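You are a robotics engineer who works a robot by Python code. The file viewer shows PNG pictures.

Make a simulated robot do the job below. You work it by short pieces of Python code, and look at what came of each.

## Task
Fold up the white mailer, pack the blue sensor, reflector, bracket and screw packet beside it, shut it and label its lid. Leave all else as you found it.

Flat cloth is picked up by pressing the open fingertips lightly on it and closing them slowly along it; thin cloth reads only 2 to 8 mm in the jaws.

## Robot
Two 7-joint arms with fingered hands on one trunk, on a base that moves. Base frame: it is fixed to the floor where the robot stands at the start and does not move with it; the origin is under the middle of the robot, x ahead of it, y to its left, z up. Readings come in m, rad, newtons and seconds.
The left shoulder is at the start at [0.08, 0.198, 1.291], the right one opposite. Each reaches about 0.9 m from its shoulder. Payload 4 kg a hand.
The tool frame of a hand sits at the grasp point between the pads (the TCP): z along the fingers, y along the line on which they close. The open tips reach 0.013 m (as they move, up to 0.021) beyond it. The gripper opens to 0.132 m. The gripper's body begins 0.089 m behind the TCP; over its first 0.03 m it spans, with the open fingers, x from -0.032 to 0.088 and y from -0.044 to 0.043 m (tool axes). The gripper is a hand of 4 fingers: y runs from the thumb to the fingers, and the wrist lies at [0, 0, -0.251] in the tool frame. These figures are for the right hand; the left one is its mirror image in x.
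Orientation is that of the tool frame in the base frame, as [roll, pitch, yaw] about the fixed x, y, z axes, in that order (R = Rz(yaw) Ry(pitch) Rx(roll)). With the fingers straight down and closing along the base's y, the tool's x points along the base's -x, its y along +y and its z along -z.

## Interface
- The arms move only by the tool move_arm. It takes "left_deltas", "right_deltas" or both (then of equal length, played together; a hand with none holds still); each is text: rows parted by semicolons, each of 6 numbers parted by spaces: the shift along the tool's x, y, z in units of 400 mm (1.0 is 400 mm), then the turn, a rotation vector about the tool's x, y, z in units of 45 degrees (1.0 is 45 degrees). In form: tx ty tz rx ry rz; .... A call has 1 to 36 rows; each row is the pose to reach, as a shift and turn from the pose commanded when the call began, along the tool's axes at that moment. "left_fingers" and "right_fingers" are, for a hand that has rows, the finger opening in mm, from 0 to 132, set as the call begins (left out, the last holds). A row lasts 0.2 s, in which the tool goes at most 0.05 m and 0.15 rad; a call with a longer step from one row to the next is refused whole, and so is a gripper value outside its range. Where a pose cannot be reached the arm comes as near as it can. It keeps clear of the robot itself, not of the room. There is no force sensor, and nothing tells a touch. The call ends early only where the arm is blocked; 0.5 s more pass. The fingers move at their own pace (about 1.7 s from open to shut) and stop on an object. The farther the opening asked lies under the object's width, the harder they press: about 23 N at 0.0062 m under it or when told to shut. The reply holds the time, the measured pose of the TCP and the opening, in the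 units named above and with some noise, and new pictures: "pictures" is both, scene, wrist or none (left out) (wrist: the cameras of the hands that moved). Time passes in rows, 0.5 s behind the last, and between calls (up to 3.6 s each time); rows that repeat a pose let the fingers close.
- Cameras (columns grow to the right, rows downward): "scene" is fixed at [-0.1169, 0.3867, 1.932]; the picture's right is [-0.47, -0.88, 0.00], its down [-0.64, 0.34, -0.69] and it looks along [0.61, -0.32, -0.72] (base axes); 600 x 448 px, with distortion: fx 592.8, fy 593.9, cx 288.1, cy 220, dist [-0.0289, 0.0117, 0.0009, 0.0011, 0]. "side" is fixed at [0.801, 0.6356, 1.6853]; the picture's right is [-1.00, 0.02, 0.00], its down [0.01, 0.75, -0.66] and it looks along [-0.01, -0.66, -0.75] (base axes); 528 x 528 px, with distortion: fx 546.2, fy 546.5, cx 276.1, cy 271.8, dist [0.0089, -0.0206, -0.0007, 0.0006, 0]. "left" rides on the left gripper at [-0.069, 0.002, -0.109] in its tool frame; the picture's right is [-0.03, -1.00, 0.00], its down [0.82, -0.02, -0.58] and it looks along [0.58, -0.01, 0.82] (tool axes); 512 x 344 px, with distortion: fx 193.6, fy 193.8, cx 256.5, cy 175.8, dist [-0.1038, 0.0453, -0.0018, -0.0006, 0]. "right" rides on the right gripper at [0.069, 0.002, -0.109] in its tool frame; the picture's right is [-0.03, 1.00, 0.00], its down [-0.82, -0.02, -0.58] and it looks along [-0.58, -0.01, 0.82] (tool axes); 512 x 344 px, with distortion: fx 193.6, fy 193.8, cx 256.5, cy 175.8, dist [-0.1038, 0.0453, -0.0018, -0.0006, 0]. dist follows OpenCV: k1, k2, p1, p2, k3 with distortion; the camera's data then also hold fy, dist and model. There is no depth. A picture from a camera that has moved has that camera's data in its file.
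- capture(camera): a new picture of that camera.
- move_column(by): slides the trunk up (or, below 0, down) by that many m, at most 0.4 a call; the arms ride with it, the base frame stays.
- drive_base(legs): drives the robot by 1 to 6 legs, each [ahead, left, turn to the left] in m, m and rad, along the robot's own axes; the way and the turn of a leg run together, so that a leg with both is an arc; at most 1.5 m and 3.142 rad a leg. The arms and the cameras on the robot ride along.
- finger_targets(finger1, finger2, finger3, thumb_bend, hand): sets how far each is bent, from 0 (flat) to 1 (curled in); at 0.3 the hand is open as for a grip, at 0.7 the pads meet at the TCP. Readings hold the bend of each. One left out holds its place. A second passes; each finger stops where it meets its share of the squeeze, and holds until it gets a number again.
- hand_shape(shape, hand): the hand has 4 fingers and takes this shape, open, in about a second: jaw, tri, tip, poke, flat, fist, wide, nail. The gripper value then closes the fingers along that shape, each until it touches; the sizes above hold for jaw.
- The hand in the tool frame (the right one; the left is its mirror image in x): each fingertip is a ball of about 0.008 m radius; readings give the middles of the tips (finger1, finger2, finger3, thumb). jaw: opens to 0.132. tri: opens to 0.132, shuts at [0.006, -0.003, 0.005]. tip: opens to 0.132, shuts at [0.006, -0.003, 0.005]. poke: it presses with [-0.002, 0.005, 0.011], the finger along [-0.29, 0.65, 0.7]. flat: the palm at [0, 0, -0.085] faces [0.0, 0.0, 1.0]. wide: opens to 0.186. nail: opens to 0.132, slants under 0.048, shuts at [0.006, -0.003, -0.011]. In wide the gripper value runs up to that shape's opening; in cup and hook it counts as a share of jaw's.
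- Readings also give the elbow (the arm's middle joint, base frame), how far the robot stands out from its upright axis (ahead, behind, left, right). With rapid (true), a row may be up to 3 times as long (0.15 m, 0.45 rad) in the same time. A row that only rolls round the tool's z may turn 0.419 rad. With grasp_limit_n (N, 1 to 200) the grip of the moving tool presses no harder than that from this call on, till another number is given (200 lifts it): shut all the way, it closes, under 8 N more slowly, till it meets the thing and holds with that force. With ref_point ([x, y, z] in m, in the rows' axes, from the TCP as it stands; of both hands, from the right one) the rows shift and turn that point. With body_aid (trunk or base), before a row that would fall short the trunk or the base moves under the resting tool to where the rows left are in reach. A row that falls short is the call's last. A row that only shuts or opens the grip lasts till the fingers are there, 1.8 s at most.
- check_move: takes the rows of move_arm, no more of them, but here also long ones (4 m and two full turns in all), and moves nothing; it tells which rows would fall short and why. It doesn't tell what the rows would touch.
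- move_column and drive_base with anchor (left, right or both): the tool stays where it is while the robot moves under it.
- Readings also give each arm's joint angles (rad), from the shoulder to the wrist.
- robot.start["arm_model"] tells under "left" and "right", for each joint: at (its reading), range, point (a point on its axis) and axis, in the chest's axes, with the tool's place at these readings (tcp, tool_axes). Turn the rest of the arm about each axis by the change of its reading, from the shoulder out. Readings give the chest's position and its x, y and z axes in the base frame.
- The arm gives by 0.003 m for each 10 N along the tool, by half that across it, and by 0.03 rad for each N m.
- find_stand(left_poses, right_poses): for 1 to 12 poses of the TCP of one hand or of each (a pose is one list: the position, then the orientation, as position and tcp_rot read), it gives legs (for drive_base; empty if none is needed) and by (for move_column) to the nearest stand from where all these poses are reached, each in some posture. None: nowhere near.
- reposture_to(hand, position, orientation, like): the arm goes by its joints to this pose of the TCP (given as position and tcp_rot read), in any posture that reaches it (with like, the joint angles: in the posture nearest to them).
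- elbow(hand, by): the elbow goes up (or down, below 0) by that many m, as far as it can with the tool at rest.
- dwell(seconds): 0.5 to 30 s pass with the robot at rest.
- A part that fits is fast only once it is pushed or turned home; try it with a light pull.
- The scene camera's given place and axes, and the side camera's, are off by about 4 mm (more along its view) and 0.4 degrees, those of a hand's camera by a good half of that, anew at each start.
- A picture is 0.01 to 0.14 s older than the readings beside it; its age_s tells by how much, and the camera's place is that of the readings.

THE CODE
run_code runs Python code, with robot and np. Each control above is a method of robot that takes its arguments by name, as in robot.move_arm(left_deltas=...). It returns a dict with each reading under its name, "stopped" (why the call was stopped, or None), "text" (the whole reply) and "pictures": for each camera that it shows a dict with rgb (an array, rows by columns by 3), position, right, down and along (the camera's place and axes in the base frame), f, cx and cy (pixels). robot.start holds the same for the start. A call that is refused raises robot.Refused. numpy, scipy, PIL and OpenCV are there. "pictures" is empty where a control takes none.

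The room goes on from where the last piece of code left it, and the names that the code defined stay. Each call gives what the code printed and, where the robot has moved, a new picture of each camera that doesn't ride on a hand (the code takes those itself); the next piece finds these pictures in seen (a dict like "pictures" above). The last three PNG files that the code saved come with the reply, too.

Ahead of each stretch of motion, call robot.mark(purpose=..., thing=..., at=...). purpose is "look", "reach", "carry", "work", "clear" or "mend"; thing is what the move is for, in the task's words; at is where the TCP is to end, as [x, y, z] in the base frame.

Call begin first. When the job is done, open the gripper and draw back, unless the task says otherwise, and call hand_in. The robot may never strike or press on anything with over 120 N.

Request:
begin()

```text
The code runs in /workdir/runs/start0.
clock: 0.0
left_position: [0.4432, 0.1199, 0.9536]
left_tcp_rot: [3.141, 0.0, 3.142]
left_opening: 0.132
left_shape: jaw
left_bend: [0.3, 0.3, 0.3, 0.3]
left_fingertips: [[-0.0177, 0.0745, 0.005], [0.0177, 0.0737, 0.0045], [0.0187, -0.0737, 0.0052], [-0.0181, -0.0743, 0.005]]
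left_joint angles: [-0.213, -0.517, 1.595, 0.967, 1.902, 2.801, -2.597]
left_elbow: [0.1582, 0.1811, 1.0945]
right_position: [0.3565, -0.4844, 0.9505]
right_tcp_rot: [3.14, -0.003, 3.141]
right_opening: 0.1318
right_shape: jaw
right_bend: [0.3, 0.3, 0.3, 0.3]
right_fingertips: [[0.0177, 0.074, 0.0058], [-0.018, 0.0751, 0.005], [-0.0181, -0.0731, 0.0046], [0.0182, -0.0743, 0.0045]]
right_joint angles: [0.805, -0.367, 1.511, 0.895, 1.92, 2.782, -0.456]
right_elbow: [0.1546, -0.278, 1.0982]
trunk travel left (down, up): [-0.7, 0.14]
robot x, y, heading: [0.0029, 0.0004, 0.004]
stands out: [0.538, 0.275, 0.277, 0.567]
chest position: [0.0022, -0.0011, 1.2894]
chest axes: [[1.0, 0.0, -0.0015], [0.0, 1.0, 0.0008], [0.0015, -0.0008, 1.0]]
at 0 s; pictures: scene, side
```

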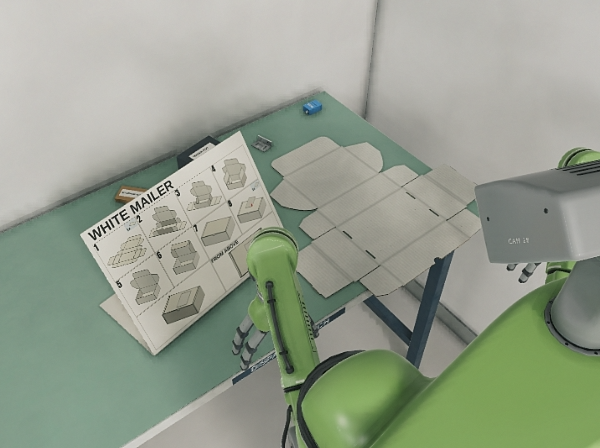

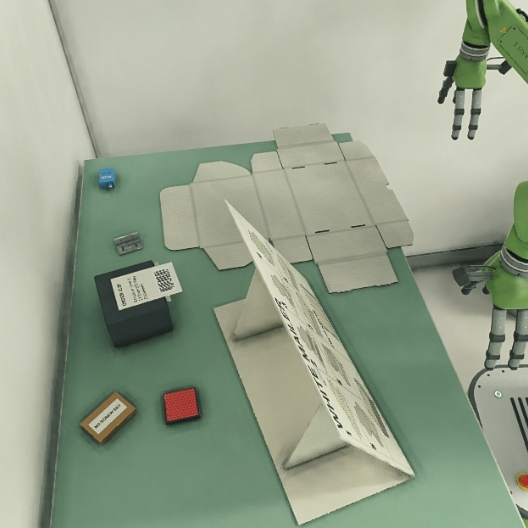

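```python
from PIL import Image
import cv2, json
print(robot.start.keys())
P=robot.start['pictures']
for k,v in P.items():
    print(k,{a:b for a,b in v.items() if a!='rgb'})
def up(img,box,s,name):
    im=Image.fromarray(img).crop(box); im=im.resize((int(im.width*s),int(im.height*s)),Image.LANCZOS); im.save(name)
up(P['scene']['rgb'],(70,120,300,370),5,'a.png')
up(P['scene']['rgb'],(240,80,500,320),5,'b.png')
up(P['side']['rgb'],(60,100,440,330),4,'c.png')
print(robot.start['arm_model'])
print(robot.start['text'])
```

```text
dict_keys(['stopped', 'text', 'clock', 'left_position', 'left_tcp_rot', 'left_opening', 'left_shape', 'left_bend', 'left_fingertips', 'left_joint angles', 'left_elbow', 'right_position', 'right_tcp_rot', 'right_opening', 'right_shape', 'right_bend', 'right_fingertips', 'right_joint angles', 'right_elbow', 'trunk travel left (down, up)', 'robot x, y, heading', 'stands out', 'chest position', 'chest axes', 'pictures', 'arm_model'])
scene {'position': array([-0.1169,  0.3867,  1.932 ]), 'right': array([-0.4699, -0.8827,  0.    ]), 'down': array([-0.6394,  0.3404, -0.6895]), 'along': array([ 0.6086, -0.324 , -0.7243]), 'f': 592.8, 'cx': 288.1, 'cy': 220.0, 'fy': 593.9, 'dist': array([-0.0289,  0.0117,  0.0009,  0.0011,  0.    ]), 'model': 'radial', 'age_s': 0.091}
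right {'position': array([ 0.2872, -0.484 ,  1.0595]), 'right': array([2.440e-02, 9.997e-01, 9.000e-04]), 'down': array([ 0.8164, -0.0205,  0.5771]), 'along': array([ 0.5769, -0.0134, -0.8167]), 'f': 193.6, 'cx': 256.5, 'cy': 175.8, 'fy': 193.8, 'dist': array([-0.1038,  0.0453, -0.0018, -0.0006,  0.    ]), 'model': 'radial', 'age_s': 0.034}
left {'position': array([0.512 , 0.1212, 1.0623]), 'right': array([ 2.550e-02, -9.997e-01,  9.000e-04]), 'down': array([-0.816 , -0.0204,  0.5777]), 'along': array([-0.5774, -0.0155, -0.8162]), 'f': 193.6, 'cx': 256.5, 'cy': 175.8, 'fy': 193.8, 'dist': array([-0.1038,  0.0453, -0.0018, -0.0006,  0.    ]), 'model': 'radial', 'age_s': 0.042}
side {'position': array([0.801 , 0.6356, 1.6853]), 'right': array([-0.9998,  0.0197,  0.    ]), 'down': array([ 0.0148,  0.7541, -0.6565]), 'along': array([-0.0129, -0.6564, -0.7543]), 'f': 546.2, 'cx': 276.1, 'cy': 271.8, 'fy': 546.5, 'dist': array([ 0.0089, -0.0206, -0.0007,  0.0006,  0.    ]), 'model': 'radial', 'age_s': 0.056}
{'left': {'at': [-0.21258, -0.51662, 1.59488, 0.96761, 1.90206, 2.80125, -2.59757], 'range': [[-1.8675, 1.8675], [-1.15192, 2.16421], [-0.45379, 1.65806], [0.03491, 2.56563], [-2.86234, 2.86234], [-2.86234, 2.86234], [-3.00197, 3.00197]], 'point': [[0.0779, 0.1987, 0.1001], [0.0781, 0.1986, 0.0001], [-0.0028, 0.216, -0.1461], [0.1586, 0.1811, -0.1934], [0.2595, 0.1593, -0.1806], [0.4397, 0.1205, -0.0854], [0.4399, 0.1204, -0.1554]], 'axis': [[-0.0015, 0.0008, 1.0], [-0.211, -0.9775, 0.0005], [-0.211, -0.9775, 0.0005], [-0.211, -0.9775, 0.0005], [-0.8685, 0.1872, -0.4591], [-0.7423, 0.4486, 0.4977], [-0.0025, 0.0014, 1.0]], 'slides': [False, False, False, False, False, False, False], 'tcp': [0.4404, 0.1202, -0.3367], 'tool_axes': [[-1.0, -0.0005, -0.0025], [-0.0005, 1.0, -0.0014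], [0.0025, -0.0014, -1.0]]}, 'right': {'at': [0.80442, -0.36669, 1.5118, 0.89483, 1.91934, 2.78258, -0.45623], 'range': [[-1.8675, 1.8675], [-1.15192, 2.16421], [-0.45379, 1.65806], [0.03491, 2.56563], [-2.86234, 2.86234], [-2.86234, 2.86234], [-3.00197, 3.00197]], 'point': [[0.0779, -0.1964, 0.1005], [0.0781, -0.1965, 0.0004], [0.0365, -0.1532, -0.1565], [0.153, -0.2742, -0.1927], [0.2247, -0.3486, -0.1805], [0.3528, -0.4819, -0.0864], [0.353, -0.4819, -0.1564]], 'axis': [[0.0015, -0.0008, -1.0], [-0.7205, -0.6935, -0.0005], [-0.7205, -0.6935, -0.0005], [-0.7205, -0.6935, -0.0005], [0.6178, -0.6422, 0.4537], [0.7784, -0.382, -0.4982], [0.0021, -0.0009, -1.0]], 'slides': [False, False, False, False, False, False, False], 'tcp': [0.3534, -0.4821, -0.3377], 'tool_axes': [[-1.0, 0.0, -0.0021], [0.0, 1.0, -0.0009], [0.0021, -0.0009, -1.0]]}}
clock: 0.0
left_position: [0.4432, 0.1199, 0.9536]
left_tcp_rot: [3.141, 0.0, 3.142]
left_opening: 0.132
left_shape: jaw
left_bend: [0.3, 0.3, 0.3, 0.3]
left_fingertips: [[-0.0177, 0.0745, 0.005], [0.0177, 0.0737, 0.0045], [0.0187, -0.0737, 0.0052], [-0.0181, -0.0743, 0.005]]
left_joint angles: [-0.213, -0.517, 1.595, 0.967, 1.902, 2.801, -2.597]
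left_elbow: [0.1582, 0.1811, 1.0945]
right_position: [0.3565, -0.4844, 0.9505]
right_tcp_rot: [3.14, -0.003, 3.141]
right_opening: 0.1318
right_shape: jaw
right_bend: [0.3, 0.3, 0.3, 0.3]
right_fingertips: [[0.0177, 0.074, 0.0058], [-0.018, 0.0751, 0.005], [-0.0181, -0.0731, 0.0046], [0.0182, -0.0743, 0.0045]]
right_joint angles: [0.805, -0.367, 1.511, 0.895, 1.92, 2.782, -0.456]
right_elbow: [0.1546, -0.278, 1.0982]
trunk travel left (down, up): [-0.7, 0.14]
robot x, y, heading: [0.0029, 0.0004, 0.004]
stands out: [0.538, 0.275, 0.277, 0.567]
chest position: [0.0022, -0.0011, 1.2894]
chest axes: [[1.0, 0.0, -0.0015], [0.0, 1.0, 0.0008], [0.0015, -0.0008, 1.0]]
at 0 s; pictures: a.png, b.png, c.png
```

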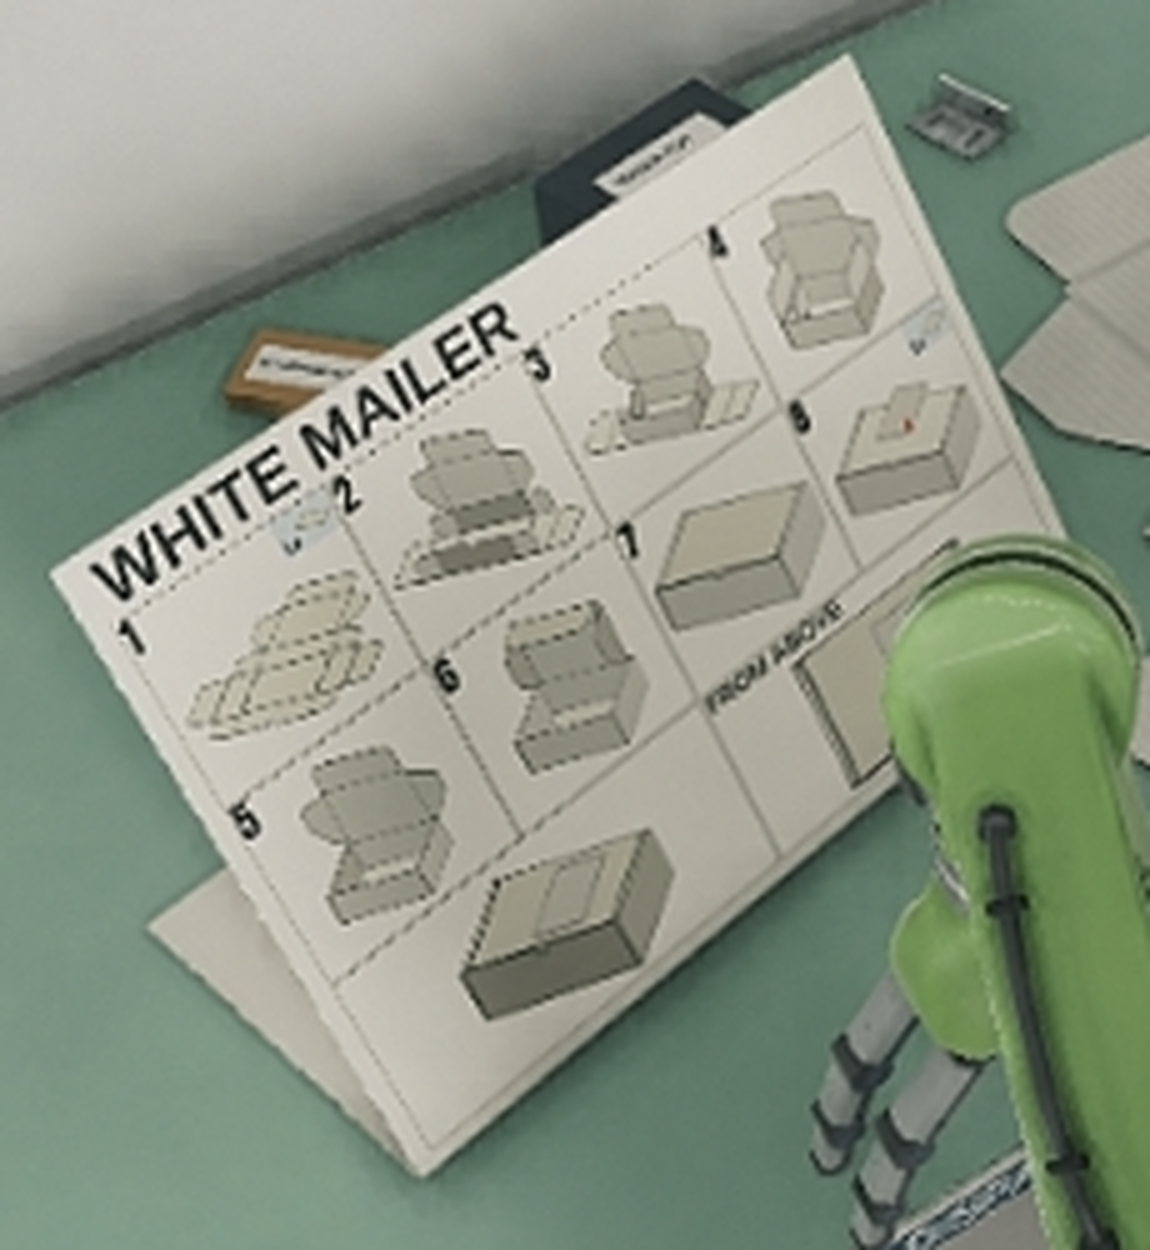

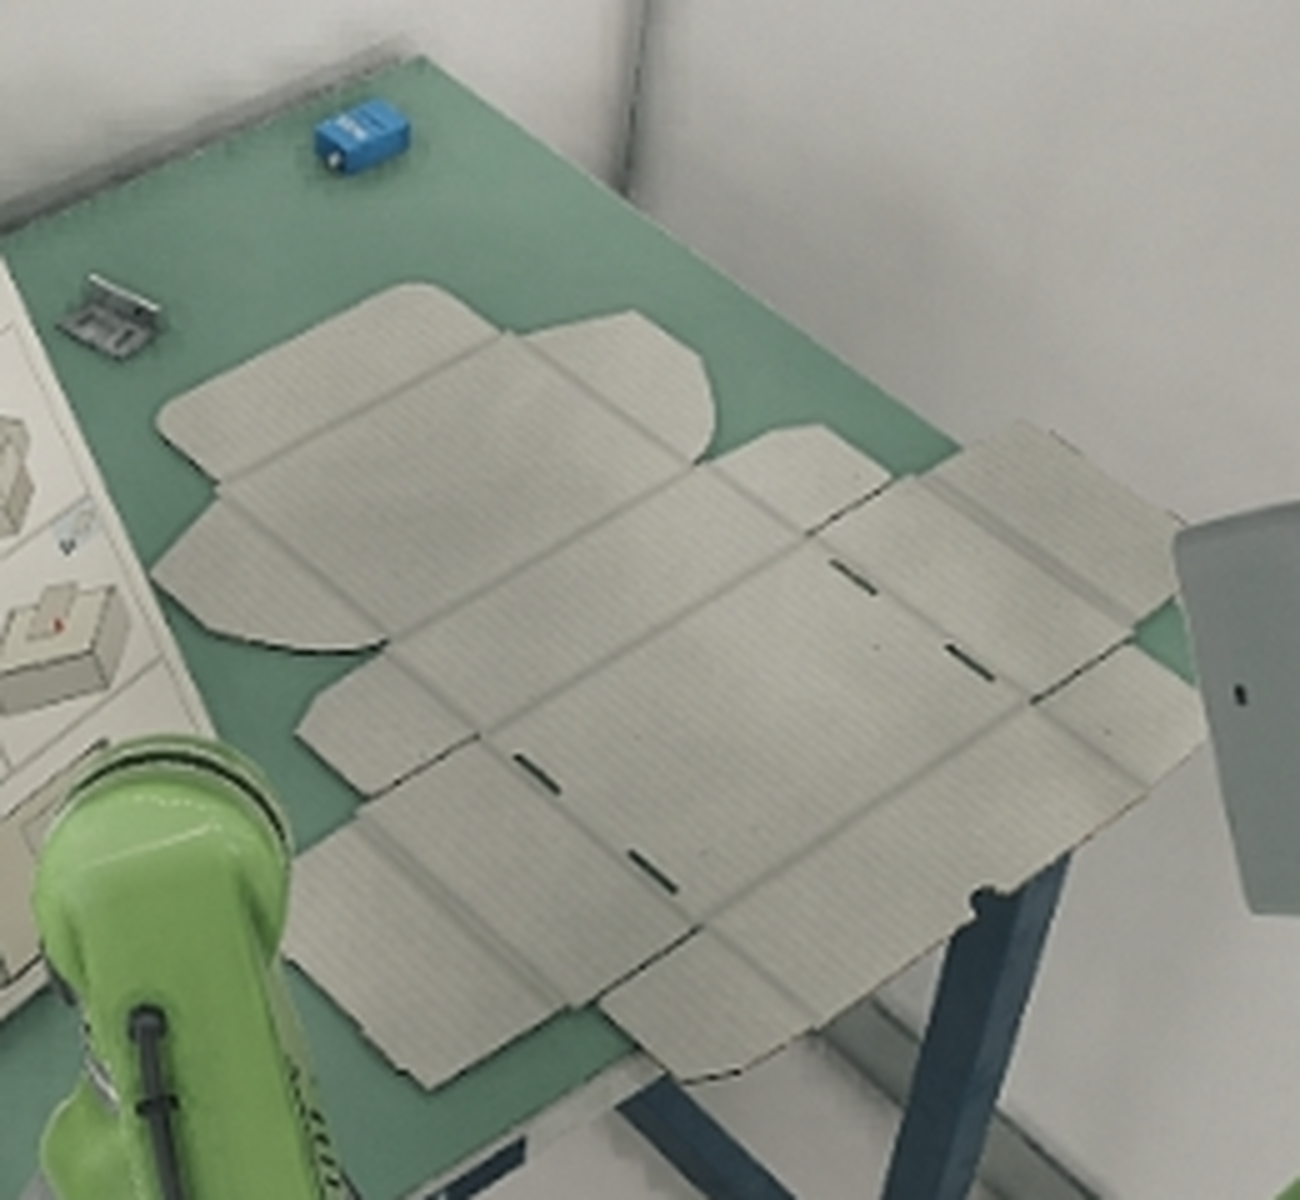

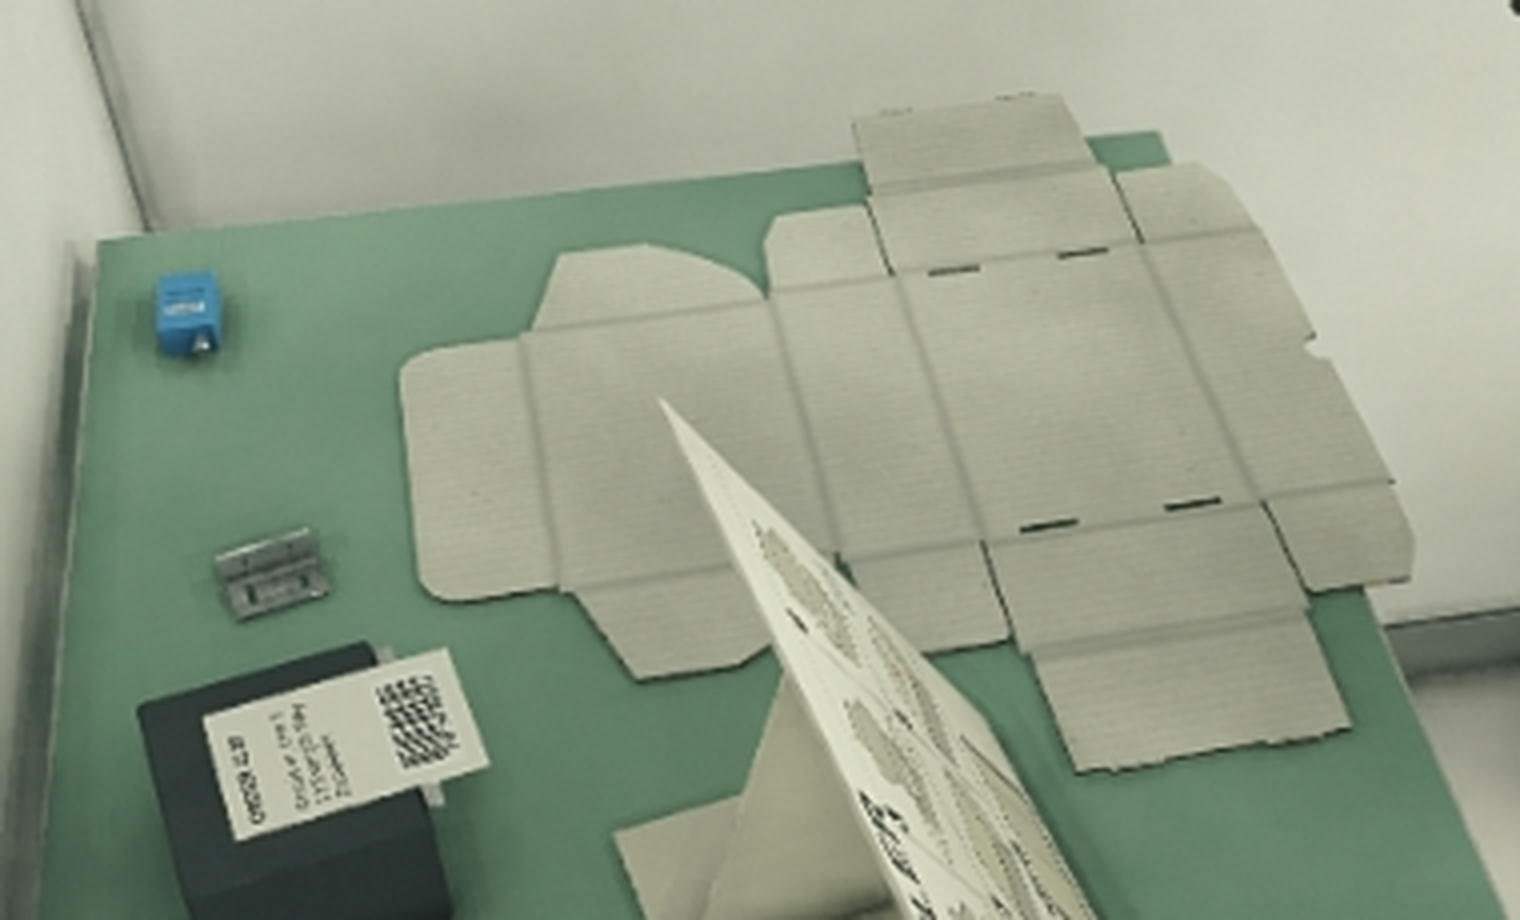

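```python
import time
def cap(c):
    r=robot.capture(camera=c)
    return r['pictures'][c]
r=robot.capture(camera='scene'); print(r.keys(), r['clock'] if 'clock' in r else None)
up(P['left']['rgb'],(0,0,512,344),2.5,'a.png')
up(P['right']['rgb'],(0,0,512,344),2.5,'b.png')
up(P['side']['rgb'],(60,230,260,470),5,'c.png')
```

```text
dict_keys(['stopped', 'text', 'taken', 'pictures']) None
at 0 s; pictures: a.png, b.png, c.png
```

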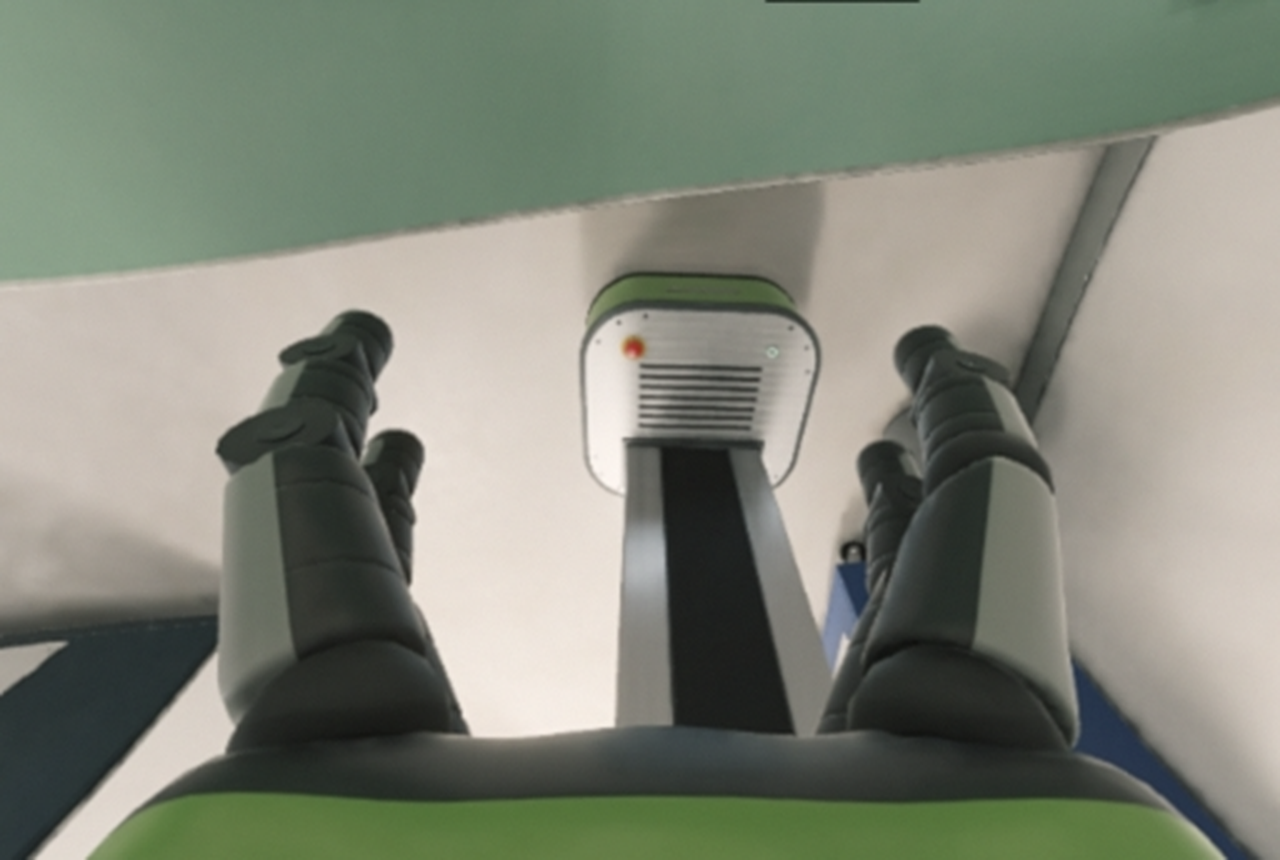

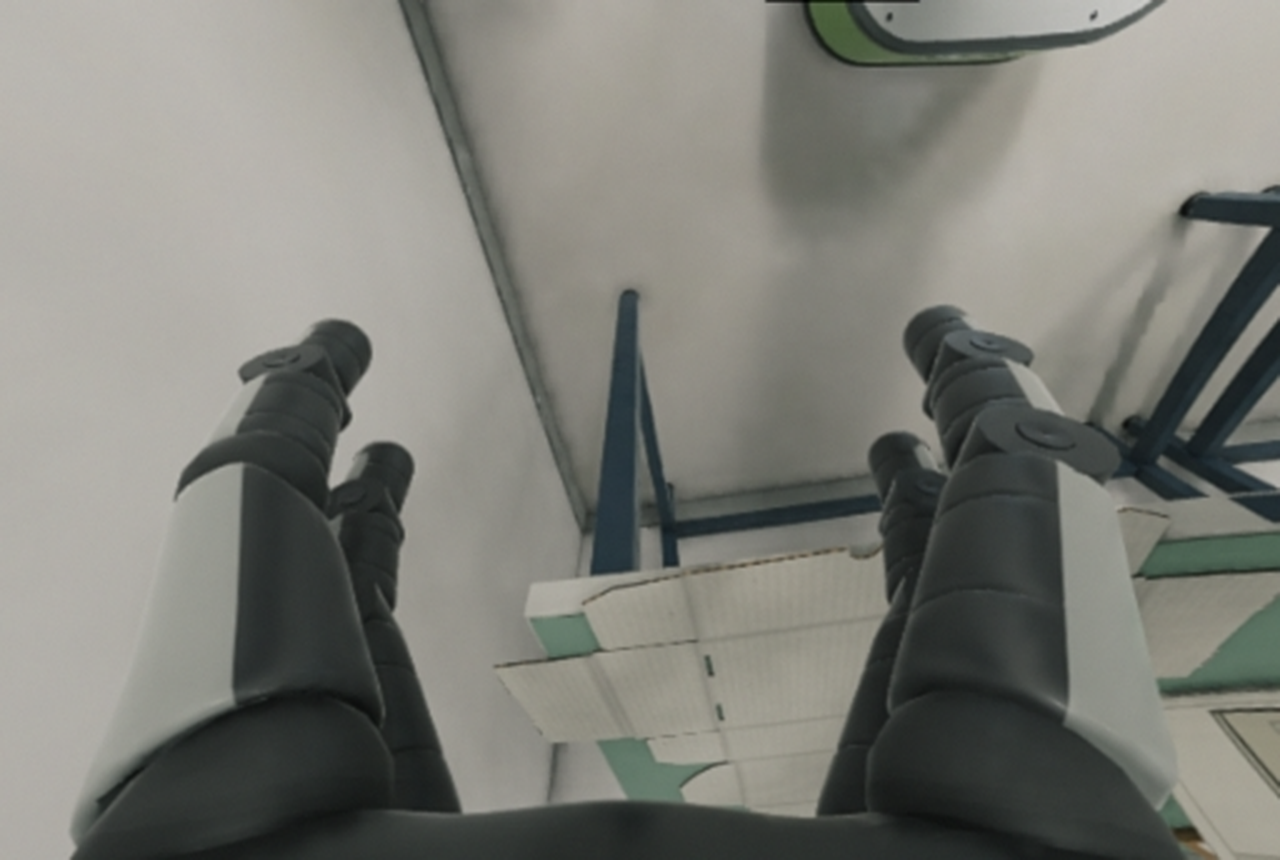

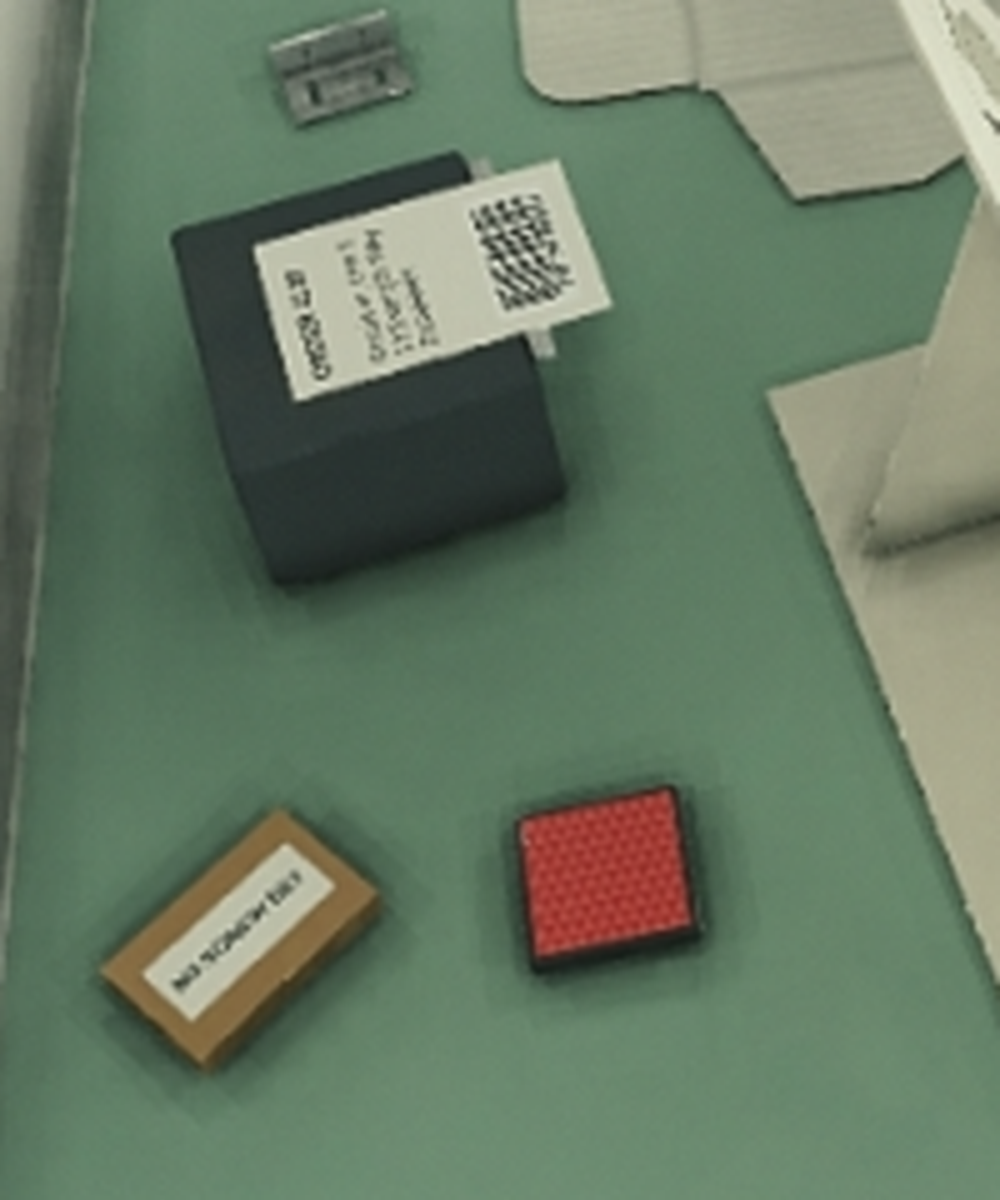

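```python
from scipy.spatial.transform import Rotation as Rot
def K(c): return np.array([[c['f'],0,c['cx']],[0,c['fy'],c['cy']],[0,0,1.]])
def Rc(c):
    M=np.array([c['right'],c['down'],c['along']],float); U,S,Vt=np.linalg.svd(M); return U@Vt
def ray(c,uv):
    p=cv2.undistortPointsIter(np.array([[uv]],float),K(c),np.array(c['dist'],float),None,None,(3,50,1e-10))[0,0]
    d=Rc(c).T@np.array([p[0],p[1],1.]); return np.array(c['position'],float),d/np.linalg.norm(d)
def proj(c,X):
    X=np.atleast_2d(np.array(X,float)); Xc=(X-c['position'])@Rc(c).T
    uv,_=cv2.projectPoints(Xc,np.zeros(3),np.zeros(3),K(c),np.array(c['dist'],float)); return uv[:,0,:]
def onz(c,uv,z):
    o,d=ray(c,uv); return o+d*(z-o[2])/d[2]
def tri(*pairs):
    A=np.zeros((3,3));b=np.zeros(3);rs=[]
    for c,uv in pairs:
        o,d=ray(c,uv);M=np.eye(3)-np.outer(d,d);A+=M;b+=M@o;rs.append((o,M))
    X=np.linalg.solve(A,b); return X,[round(float(np.linalg.norm(M@(X-o))),4) for o,M in rs]
def avg(cn,n=8):
    cs=[cap(cn) for i in range(n)]
    c=dict(cs[0]); c['rgb']=np.mean([x['rgb'].astype(float) for x in cs],0).round().astype(np.uint8); return c
np.set_printoptions(precision=4,suppress=True,linewidth=160)
S0=avg('scene');D0=avg('side');R0=avg('right')
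fb=lambda x,y:(240+x/5-0.5,80+y/5-0.5)
fc=lambda x,y:(60+x/4-0.5,100+y/4-0.5)
pts={'slotL1a':(fb(515,755),fc(1020,529)),'slotL1b':(fb(560,794),fc(1078,521)),'slotL2a':(fb(630,851),fc(1165,508)),'slotL2b':(fb(677,892),fc(1221,500)),
'slotR1a':(fb(832,561),fc(929,273)),'slotR1b':(fb(877,594),fc(980,268)),'slotR2a':(fb(948,646),fc(1058,256)),'slotR2b':(fb(995,680),fc(1108,250)),
'BL':(fb(480,735),fc(984,540)),'FL':(fb(700,927),fc(1263,501)),'BR':(fb(806,535),fc(893,275)),'FR':(fb(1031,702),fc(1141,243)),
'innerL_F':(fb(430,1090),fc(1351,729)),'innerR_B':(fb(1022,420),fc(853,120)),'lidR':(fb(697,463),fc(767,298)),'lidtipL':(fb(152,580),fc(638,681)),'lidtipR':(fb(634,310),fc(560,254)),'tablecorner':(fb(422,56),fc(100,241))}
for k,(a,b) in pts.items(): print(k,*tri((S0,a),(D0,b)))
print(np.abs(S0['rgb'].astype(int)-P['scene']['rgb']).mean())
```

```text
slotL1a [ 0.7004 -0.2028  0.8485] [0.0025, 0.0025]
slotL1b [ 0.6685 -0.209   0.8478] [0.0025, 0.0025]
slotL2a [ 0.6204 -0.2182  0.8485] [0.0019, 0.0019]
slotL2b [ 0.5888 -0.2244  0.8477] [0.002, 0.002]
slotR1a [ 0.7412 -0.425   0.8474] [0.0023, 0.0023]
slotR1b [ 0.71   -0.4313  0.8464] [0.0018, 0.0018]
slotR2a [ 0.6616 -0.4407  0.8469] [0.0022, 0.0022]
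slotR2b [ 0.6304 -0.4467  0.8468] [0.0019, 0.0019]
BL [ 0.7203 -0.1946  0.8485] [0.0026, 0.0026]
FL [ 0.5659 -0.2223  0.848 ] [0.0024, 0.0024]
BR [ 0.7634 -0.4236  0.8479] [0.0018, 0.0018]
FR [ 0.6095 -0.4531  0.8468] [0.0019, 0.0019]
innerL_F [ 0.5444 -0.0614  0.8467] [0.0013, 0.0013]
innerR_B [ 0.785  -0.5864  0.8466] [0.0022, 0.0022]
lidR [ 0.8398 -0.4054  0.8464] [0.0017, 0.0017]
lidtipL [ 0.9025 -0.1027  0.8423] [0.0026, 0.0026]
lidtipR [ 0.9667 -0.4475  0.8477] [0.0023, 0.0023]
tablecorner [ 1.2549 -0.4747  0.8407] [0.0025, 0.0025]
0.6131622023809524
at 0 s; pictures: none, as the robot has not moved
```

```python
def plane_view(c,O,ex,ey,ur,vr,res,grid=0.05):
    # image: columns along ex (ur range), rows along -ey
    us=np.arange(ur[0],ur[1],res); vs=np.arange(vr[1],vr[0],-res)
    U,V=np.meshgrid(us,vs)
    X=np.array(O)[None]+U.reshape(-1,1)*np.array(ex)[None]+V.reshape(-1,1)*np.array(ey)[None]
    Xc=(X-c['position'])@Rc(c).T
    x=Xc[:,0]/Xc[:,2];y=Xc[:,1]/Xc[:,2];r2=x*x+y*y;k1,k2,p1,p2,k3=c['dist']
    f=1+k1*r2+k2*r2**2
    xd=x*f+2*p1*x*y+p2*(r2+2*x*x); yd=y*f+p1*(r2+2*y*y)+2*p2*x*y
    mx=(c['f']*xd+c['cx']);my=(c['fy']*yd+c['cy']); mx[Xc[:,2]<0.01]=-10
    im=cv2.remap(c['rgb'],mx.reshape(U.shape).astype(np.float32),my.reshape(U.shape).astype(np.float32),cv2.INTER_CUBIC)
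    if grid:
        ov=im.copy()
        for u in np.arange(np.ceil(ur[0]/grid)*grid,ur[1],grid):
            px=int(round((u-ur[0])/res)); cv2.line(ov,(px,0),(px,im.shape[0]),(255,0,0),1); cv2.putText(im,'%d'%round(u*1000),(px+2,12),0,0.4,(255,255,0),1);cv2.putText(ov,'%d'%round(u*1000),(px+2,12),0,0.4,(255,255,0),1)
        for v in np.arange(np.ceil(vr[0]/grid)*grid,vr[1],grid):
            py=int(round((vr[1]-v)/res)); cv2.line(ov,(0,py),(im.shape[1],py),(255,0,0),1); cv2.putText(im,'%d'%round(v*1000),(2,py-2),0,0.4,(255,255,0),1);cv2.putText(ov,'%d'%round(v*1000),(2,py-2),0,0.4,(255,255,0),1)
        im=cv2.addWeighted(im,0.75,ov,0.25,0)
    return im
def save(im,n): Image.fromarray(im).save(n)
yaw=np.arctan2(0.222,0.0408); yaw=np.pi/2-yaw; print(np.degrees(yaw))
yaw=np.radians(10.7)
bu=np.array([np.cos(yaw),np.sin(yaw),0]); bv=np.array([-np.sin(yaw),np.cos(yaw),0])
C0=np.array([0.6651,-0.3248,0.8475])
save(plane_view(S0,C0,-bv,bu,(-0.35,0.35),(-0.2,0.42),0.0005),'a.png')
save(plane_view(D0,C0,-bv,bu,(-0.35,0.35),(-0.2,0.42),0.0005),'b.png')
save(plane_view(R0,C0,-bv,bu,(-0.35,0.35),(-0.2,0.42),0.0005),'c.png')
```

```text
10.413825470989208
at 0 s; pictures: a.png, b.png, c.png
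```

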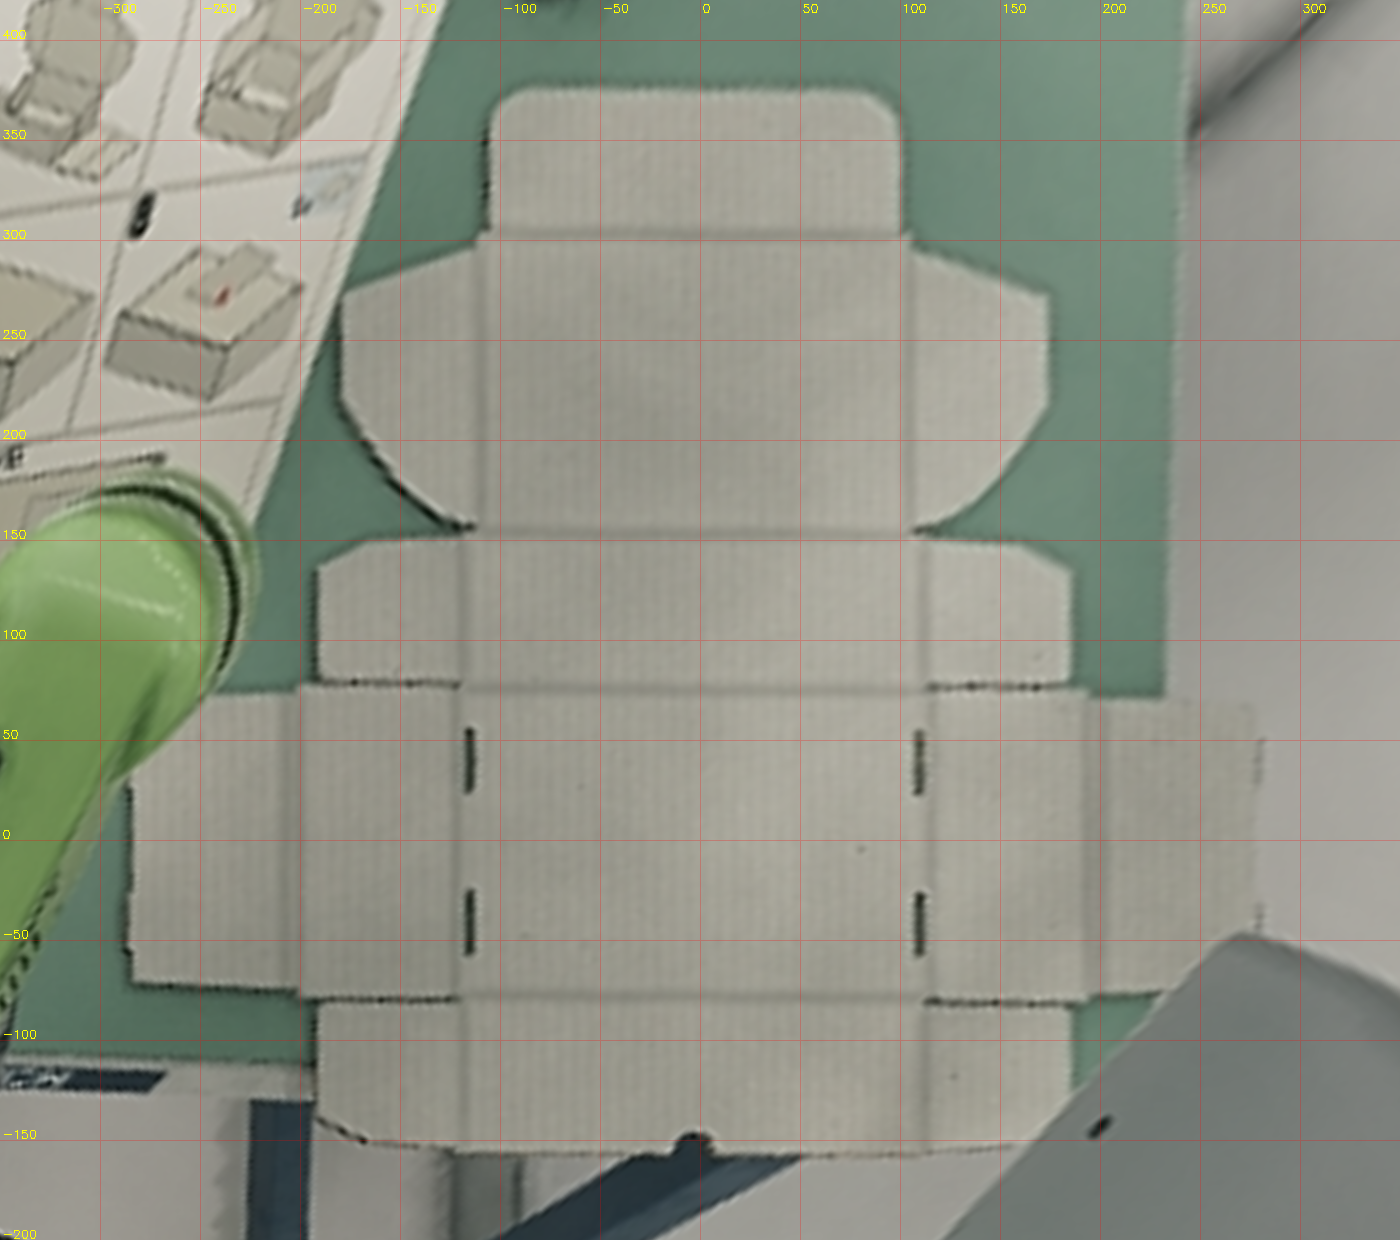

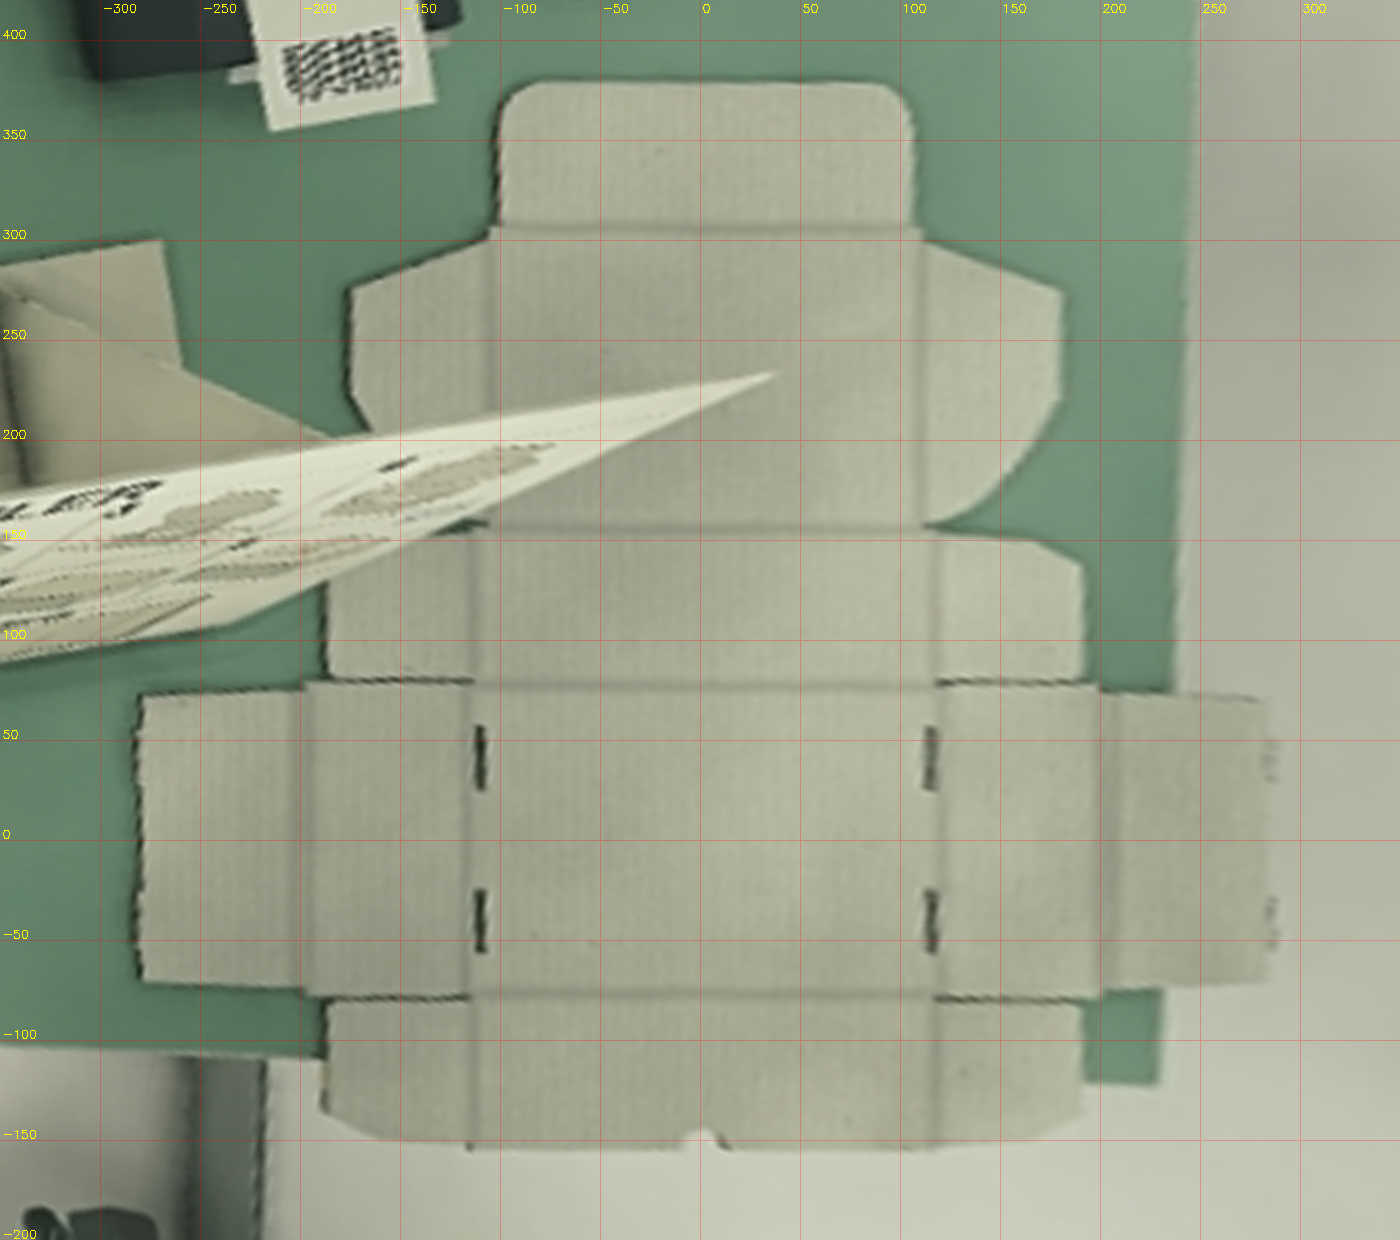

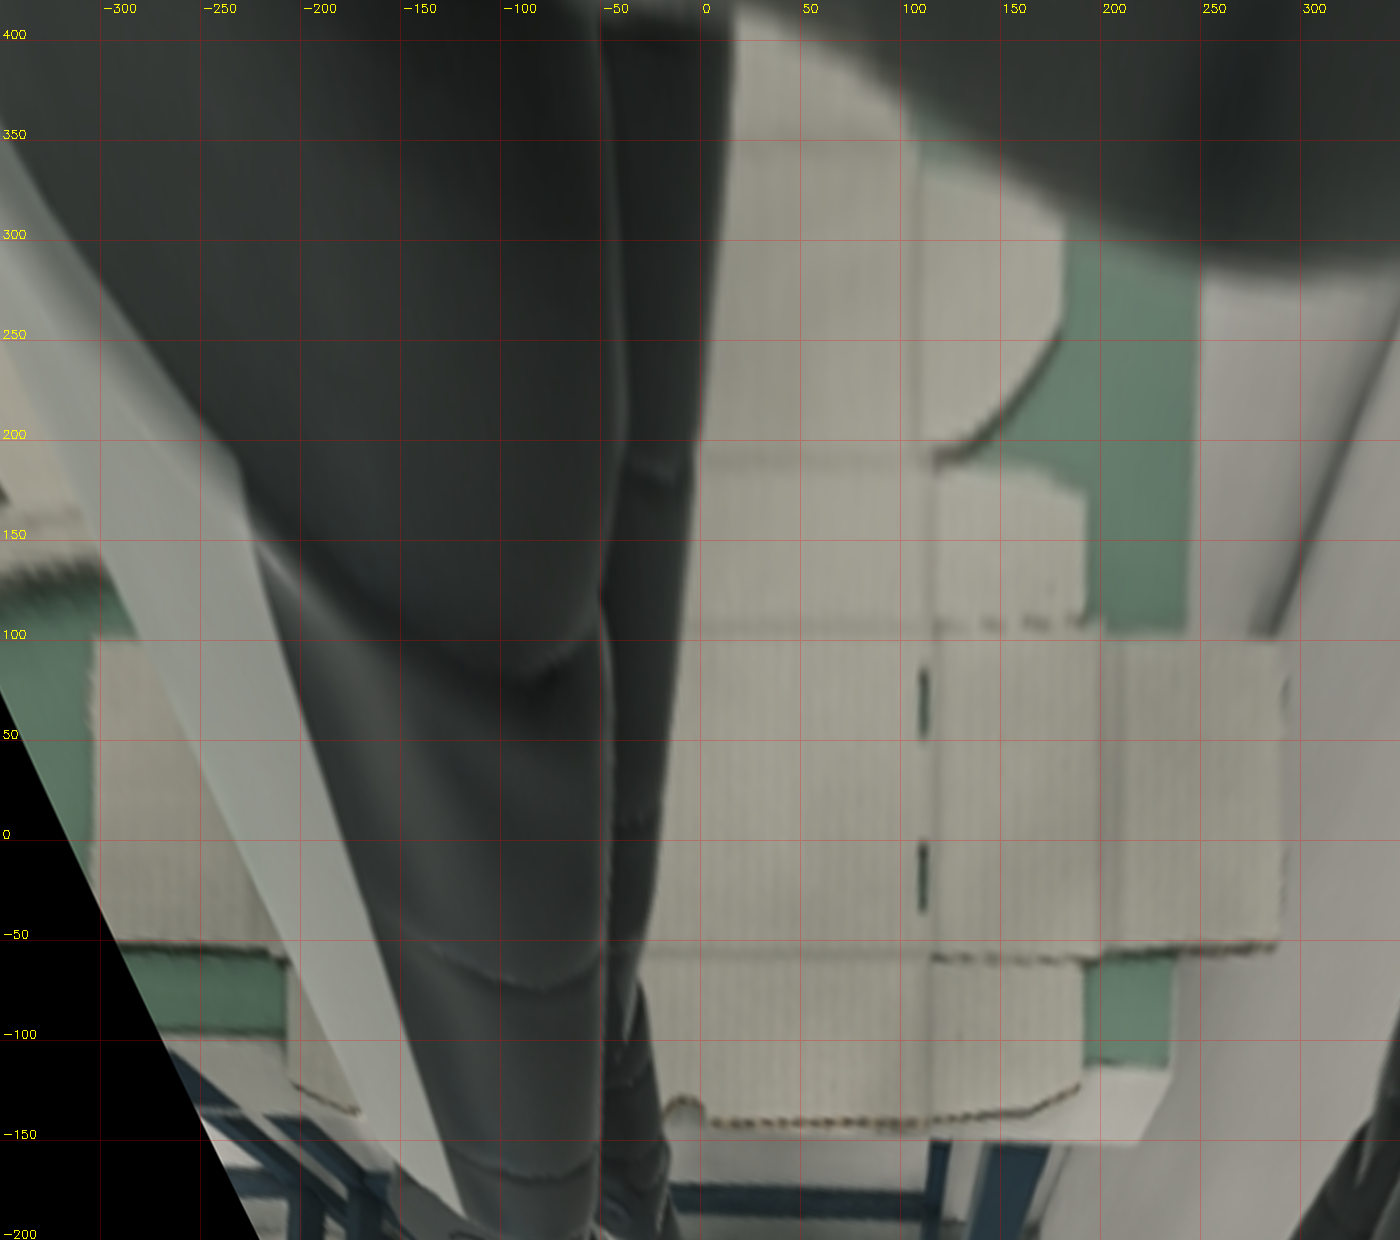

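```python
S0=avg('scene',16);D0=avg('side',16);R0=avg('right',8);L0=avg('left',8)
fa=lambda x,y:(70+x/5-0.5,120+y/5-0.5)
TR,e=tri((S0,fa(850,54)),(D0,fc(659,395)));print(TR,e)
TL,e=tri((S0,fa(49,574)),(D0,(340,441)));print(TL,e)
BL_,e=tri((S0,fa(422,1180)),(D0,(414.5,476)));print(BL_,e)
ex=(TR-TL)/np.linalg.norm(TR-TL); ey=TL-BL_; ey-=ex*(ey@ex); hh=np.linalg.norm(ey); ey/=hh; ww=np.linalg.norm(TR-TL)
print(ww,hh,ex,ey,'BR',BL_+ex*ww)
BOARD=dict(TL=TL,TR=TR,BL=BL_,BR=BL_+ex*ww)
save(plane_view(S0,BL_,ex,ey,(-0.01,ww+0.01),(-0.01,hh+0.01),0.0003,grid=0),'a.png')
def Rm(rpy): return Rot.from_euler('xyz',rpy).as_matrix()
def tips(r,h):
    return np.array(r[h+'_position'])+np.array(r[h+'_fingertips'])@Rm(r[h+'_tcp_rot']).T
def marks(c,X,box,s,col=(255,0,0)):
    im=np.array(Image.fromarray(c['rgb']).crop(box).resize((int((box[2]-box[0])*s),int((box[3]-box[1])*s)),Image.LANCZOS))
    if len(X):
      for p in proj(c,X):
        q=((p+0.5-np.array(box[:2]))*s-0.5)
        if np.all(np.abs(q)<1e5): cv2.circle(im,(int(round(q[0])),int(round(q[1]))),3,col,-1)
    return im
st=robot.start
T=np.vstack([tips(st,'left'),tips(st,'right')])
save(np.hstack([marks(D0,T,(430,80,510,160),8),marks(D0,T,(448,310,528,390),8)]),'b.png')
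save(np.hstack([marks(S0,T,(210,310,290,390),8),marks(S0,T,(485,230,565,310),8)]),'c.png')
```

```text
[ 0.869  -0.0157  1.1121] [0.0018, 0.0018]
[0.7258 0.3829 1.11  ] [0.0, 0.0]
[0.5827 0.3287 0.8495] [0.0022, 0.0022]
0.4234987631086804 0.3021130804349309 [ 0.3382 -0.941   0.0051] [0.4751 0.1755 0.8623] BR [ 0.7259 -0.0699  0.8516]
at 0 s; pictures: a.png, b.png, c.png
```

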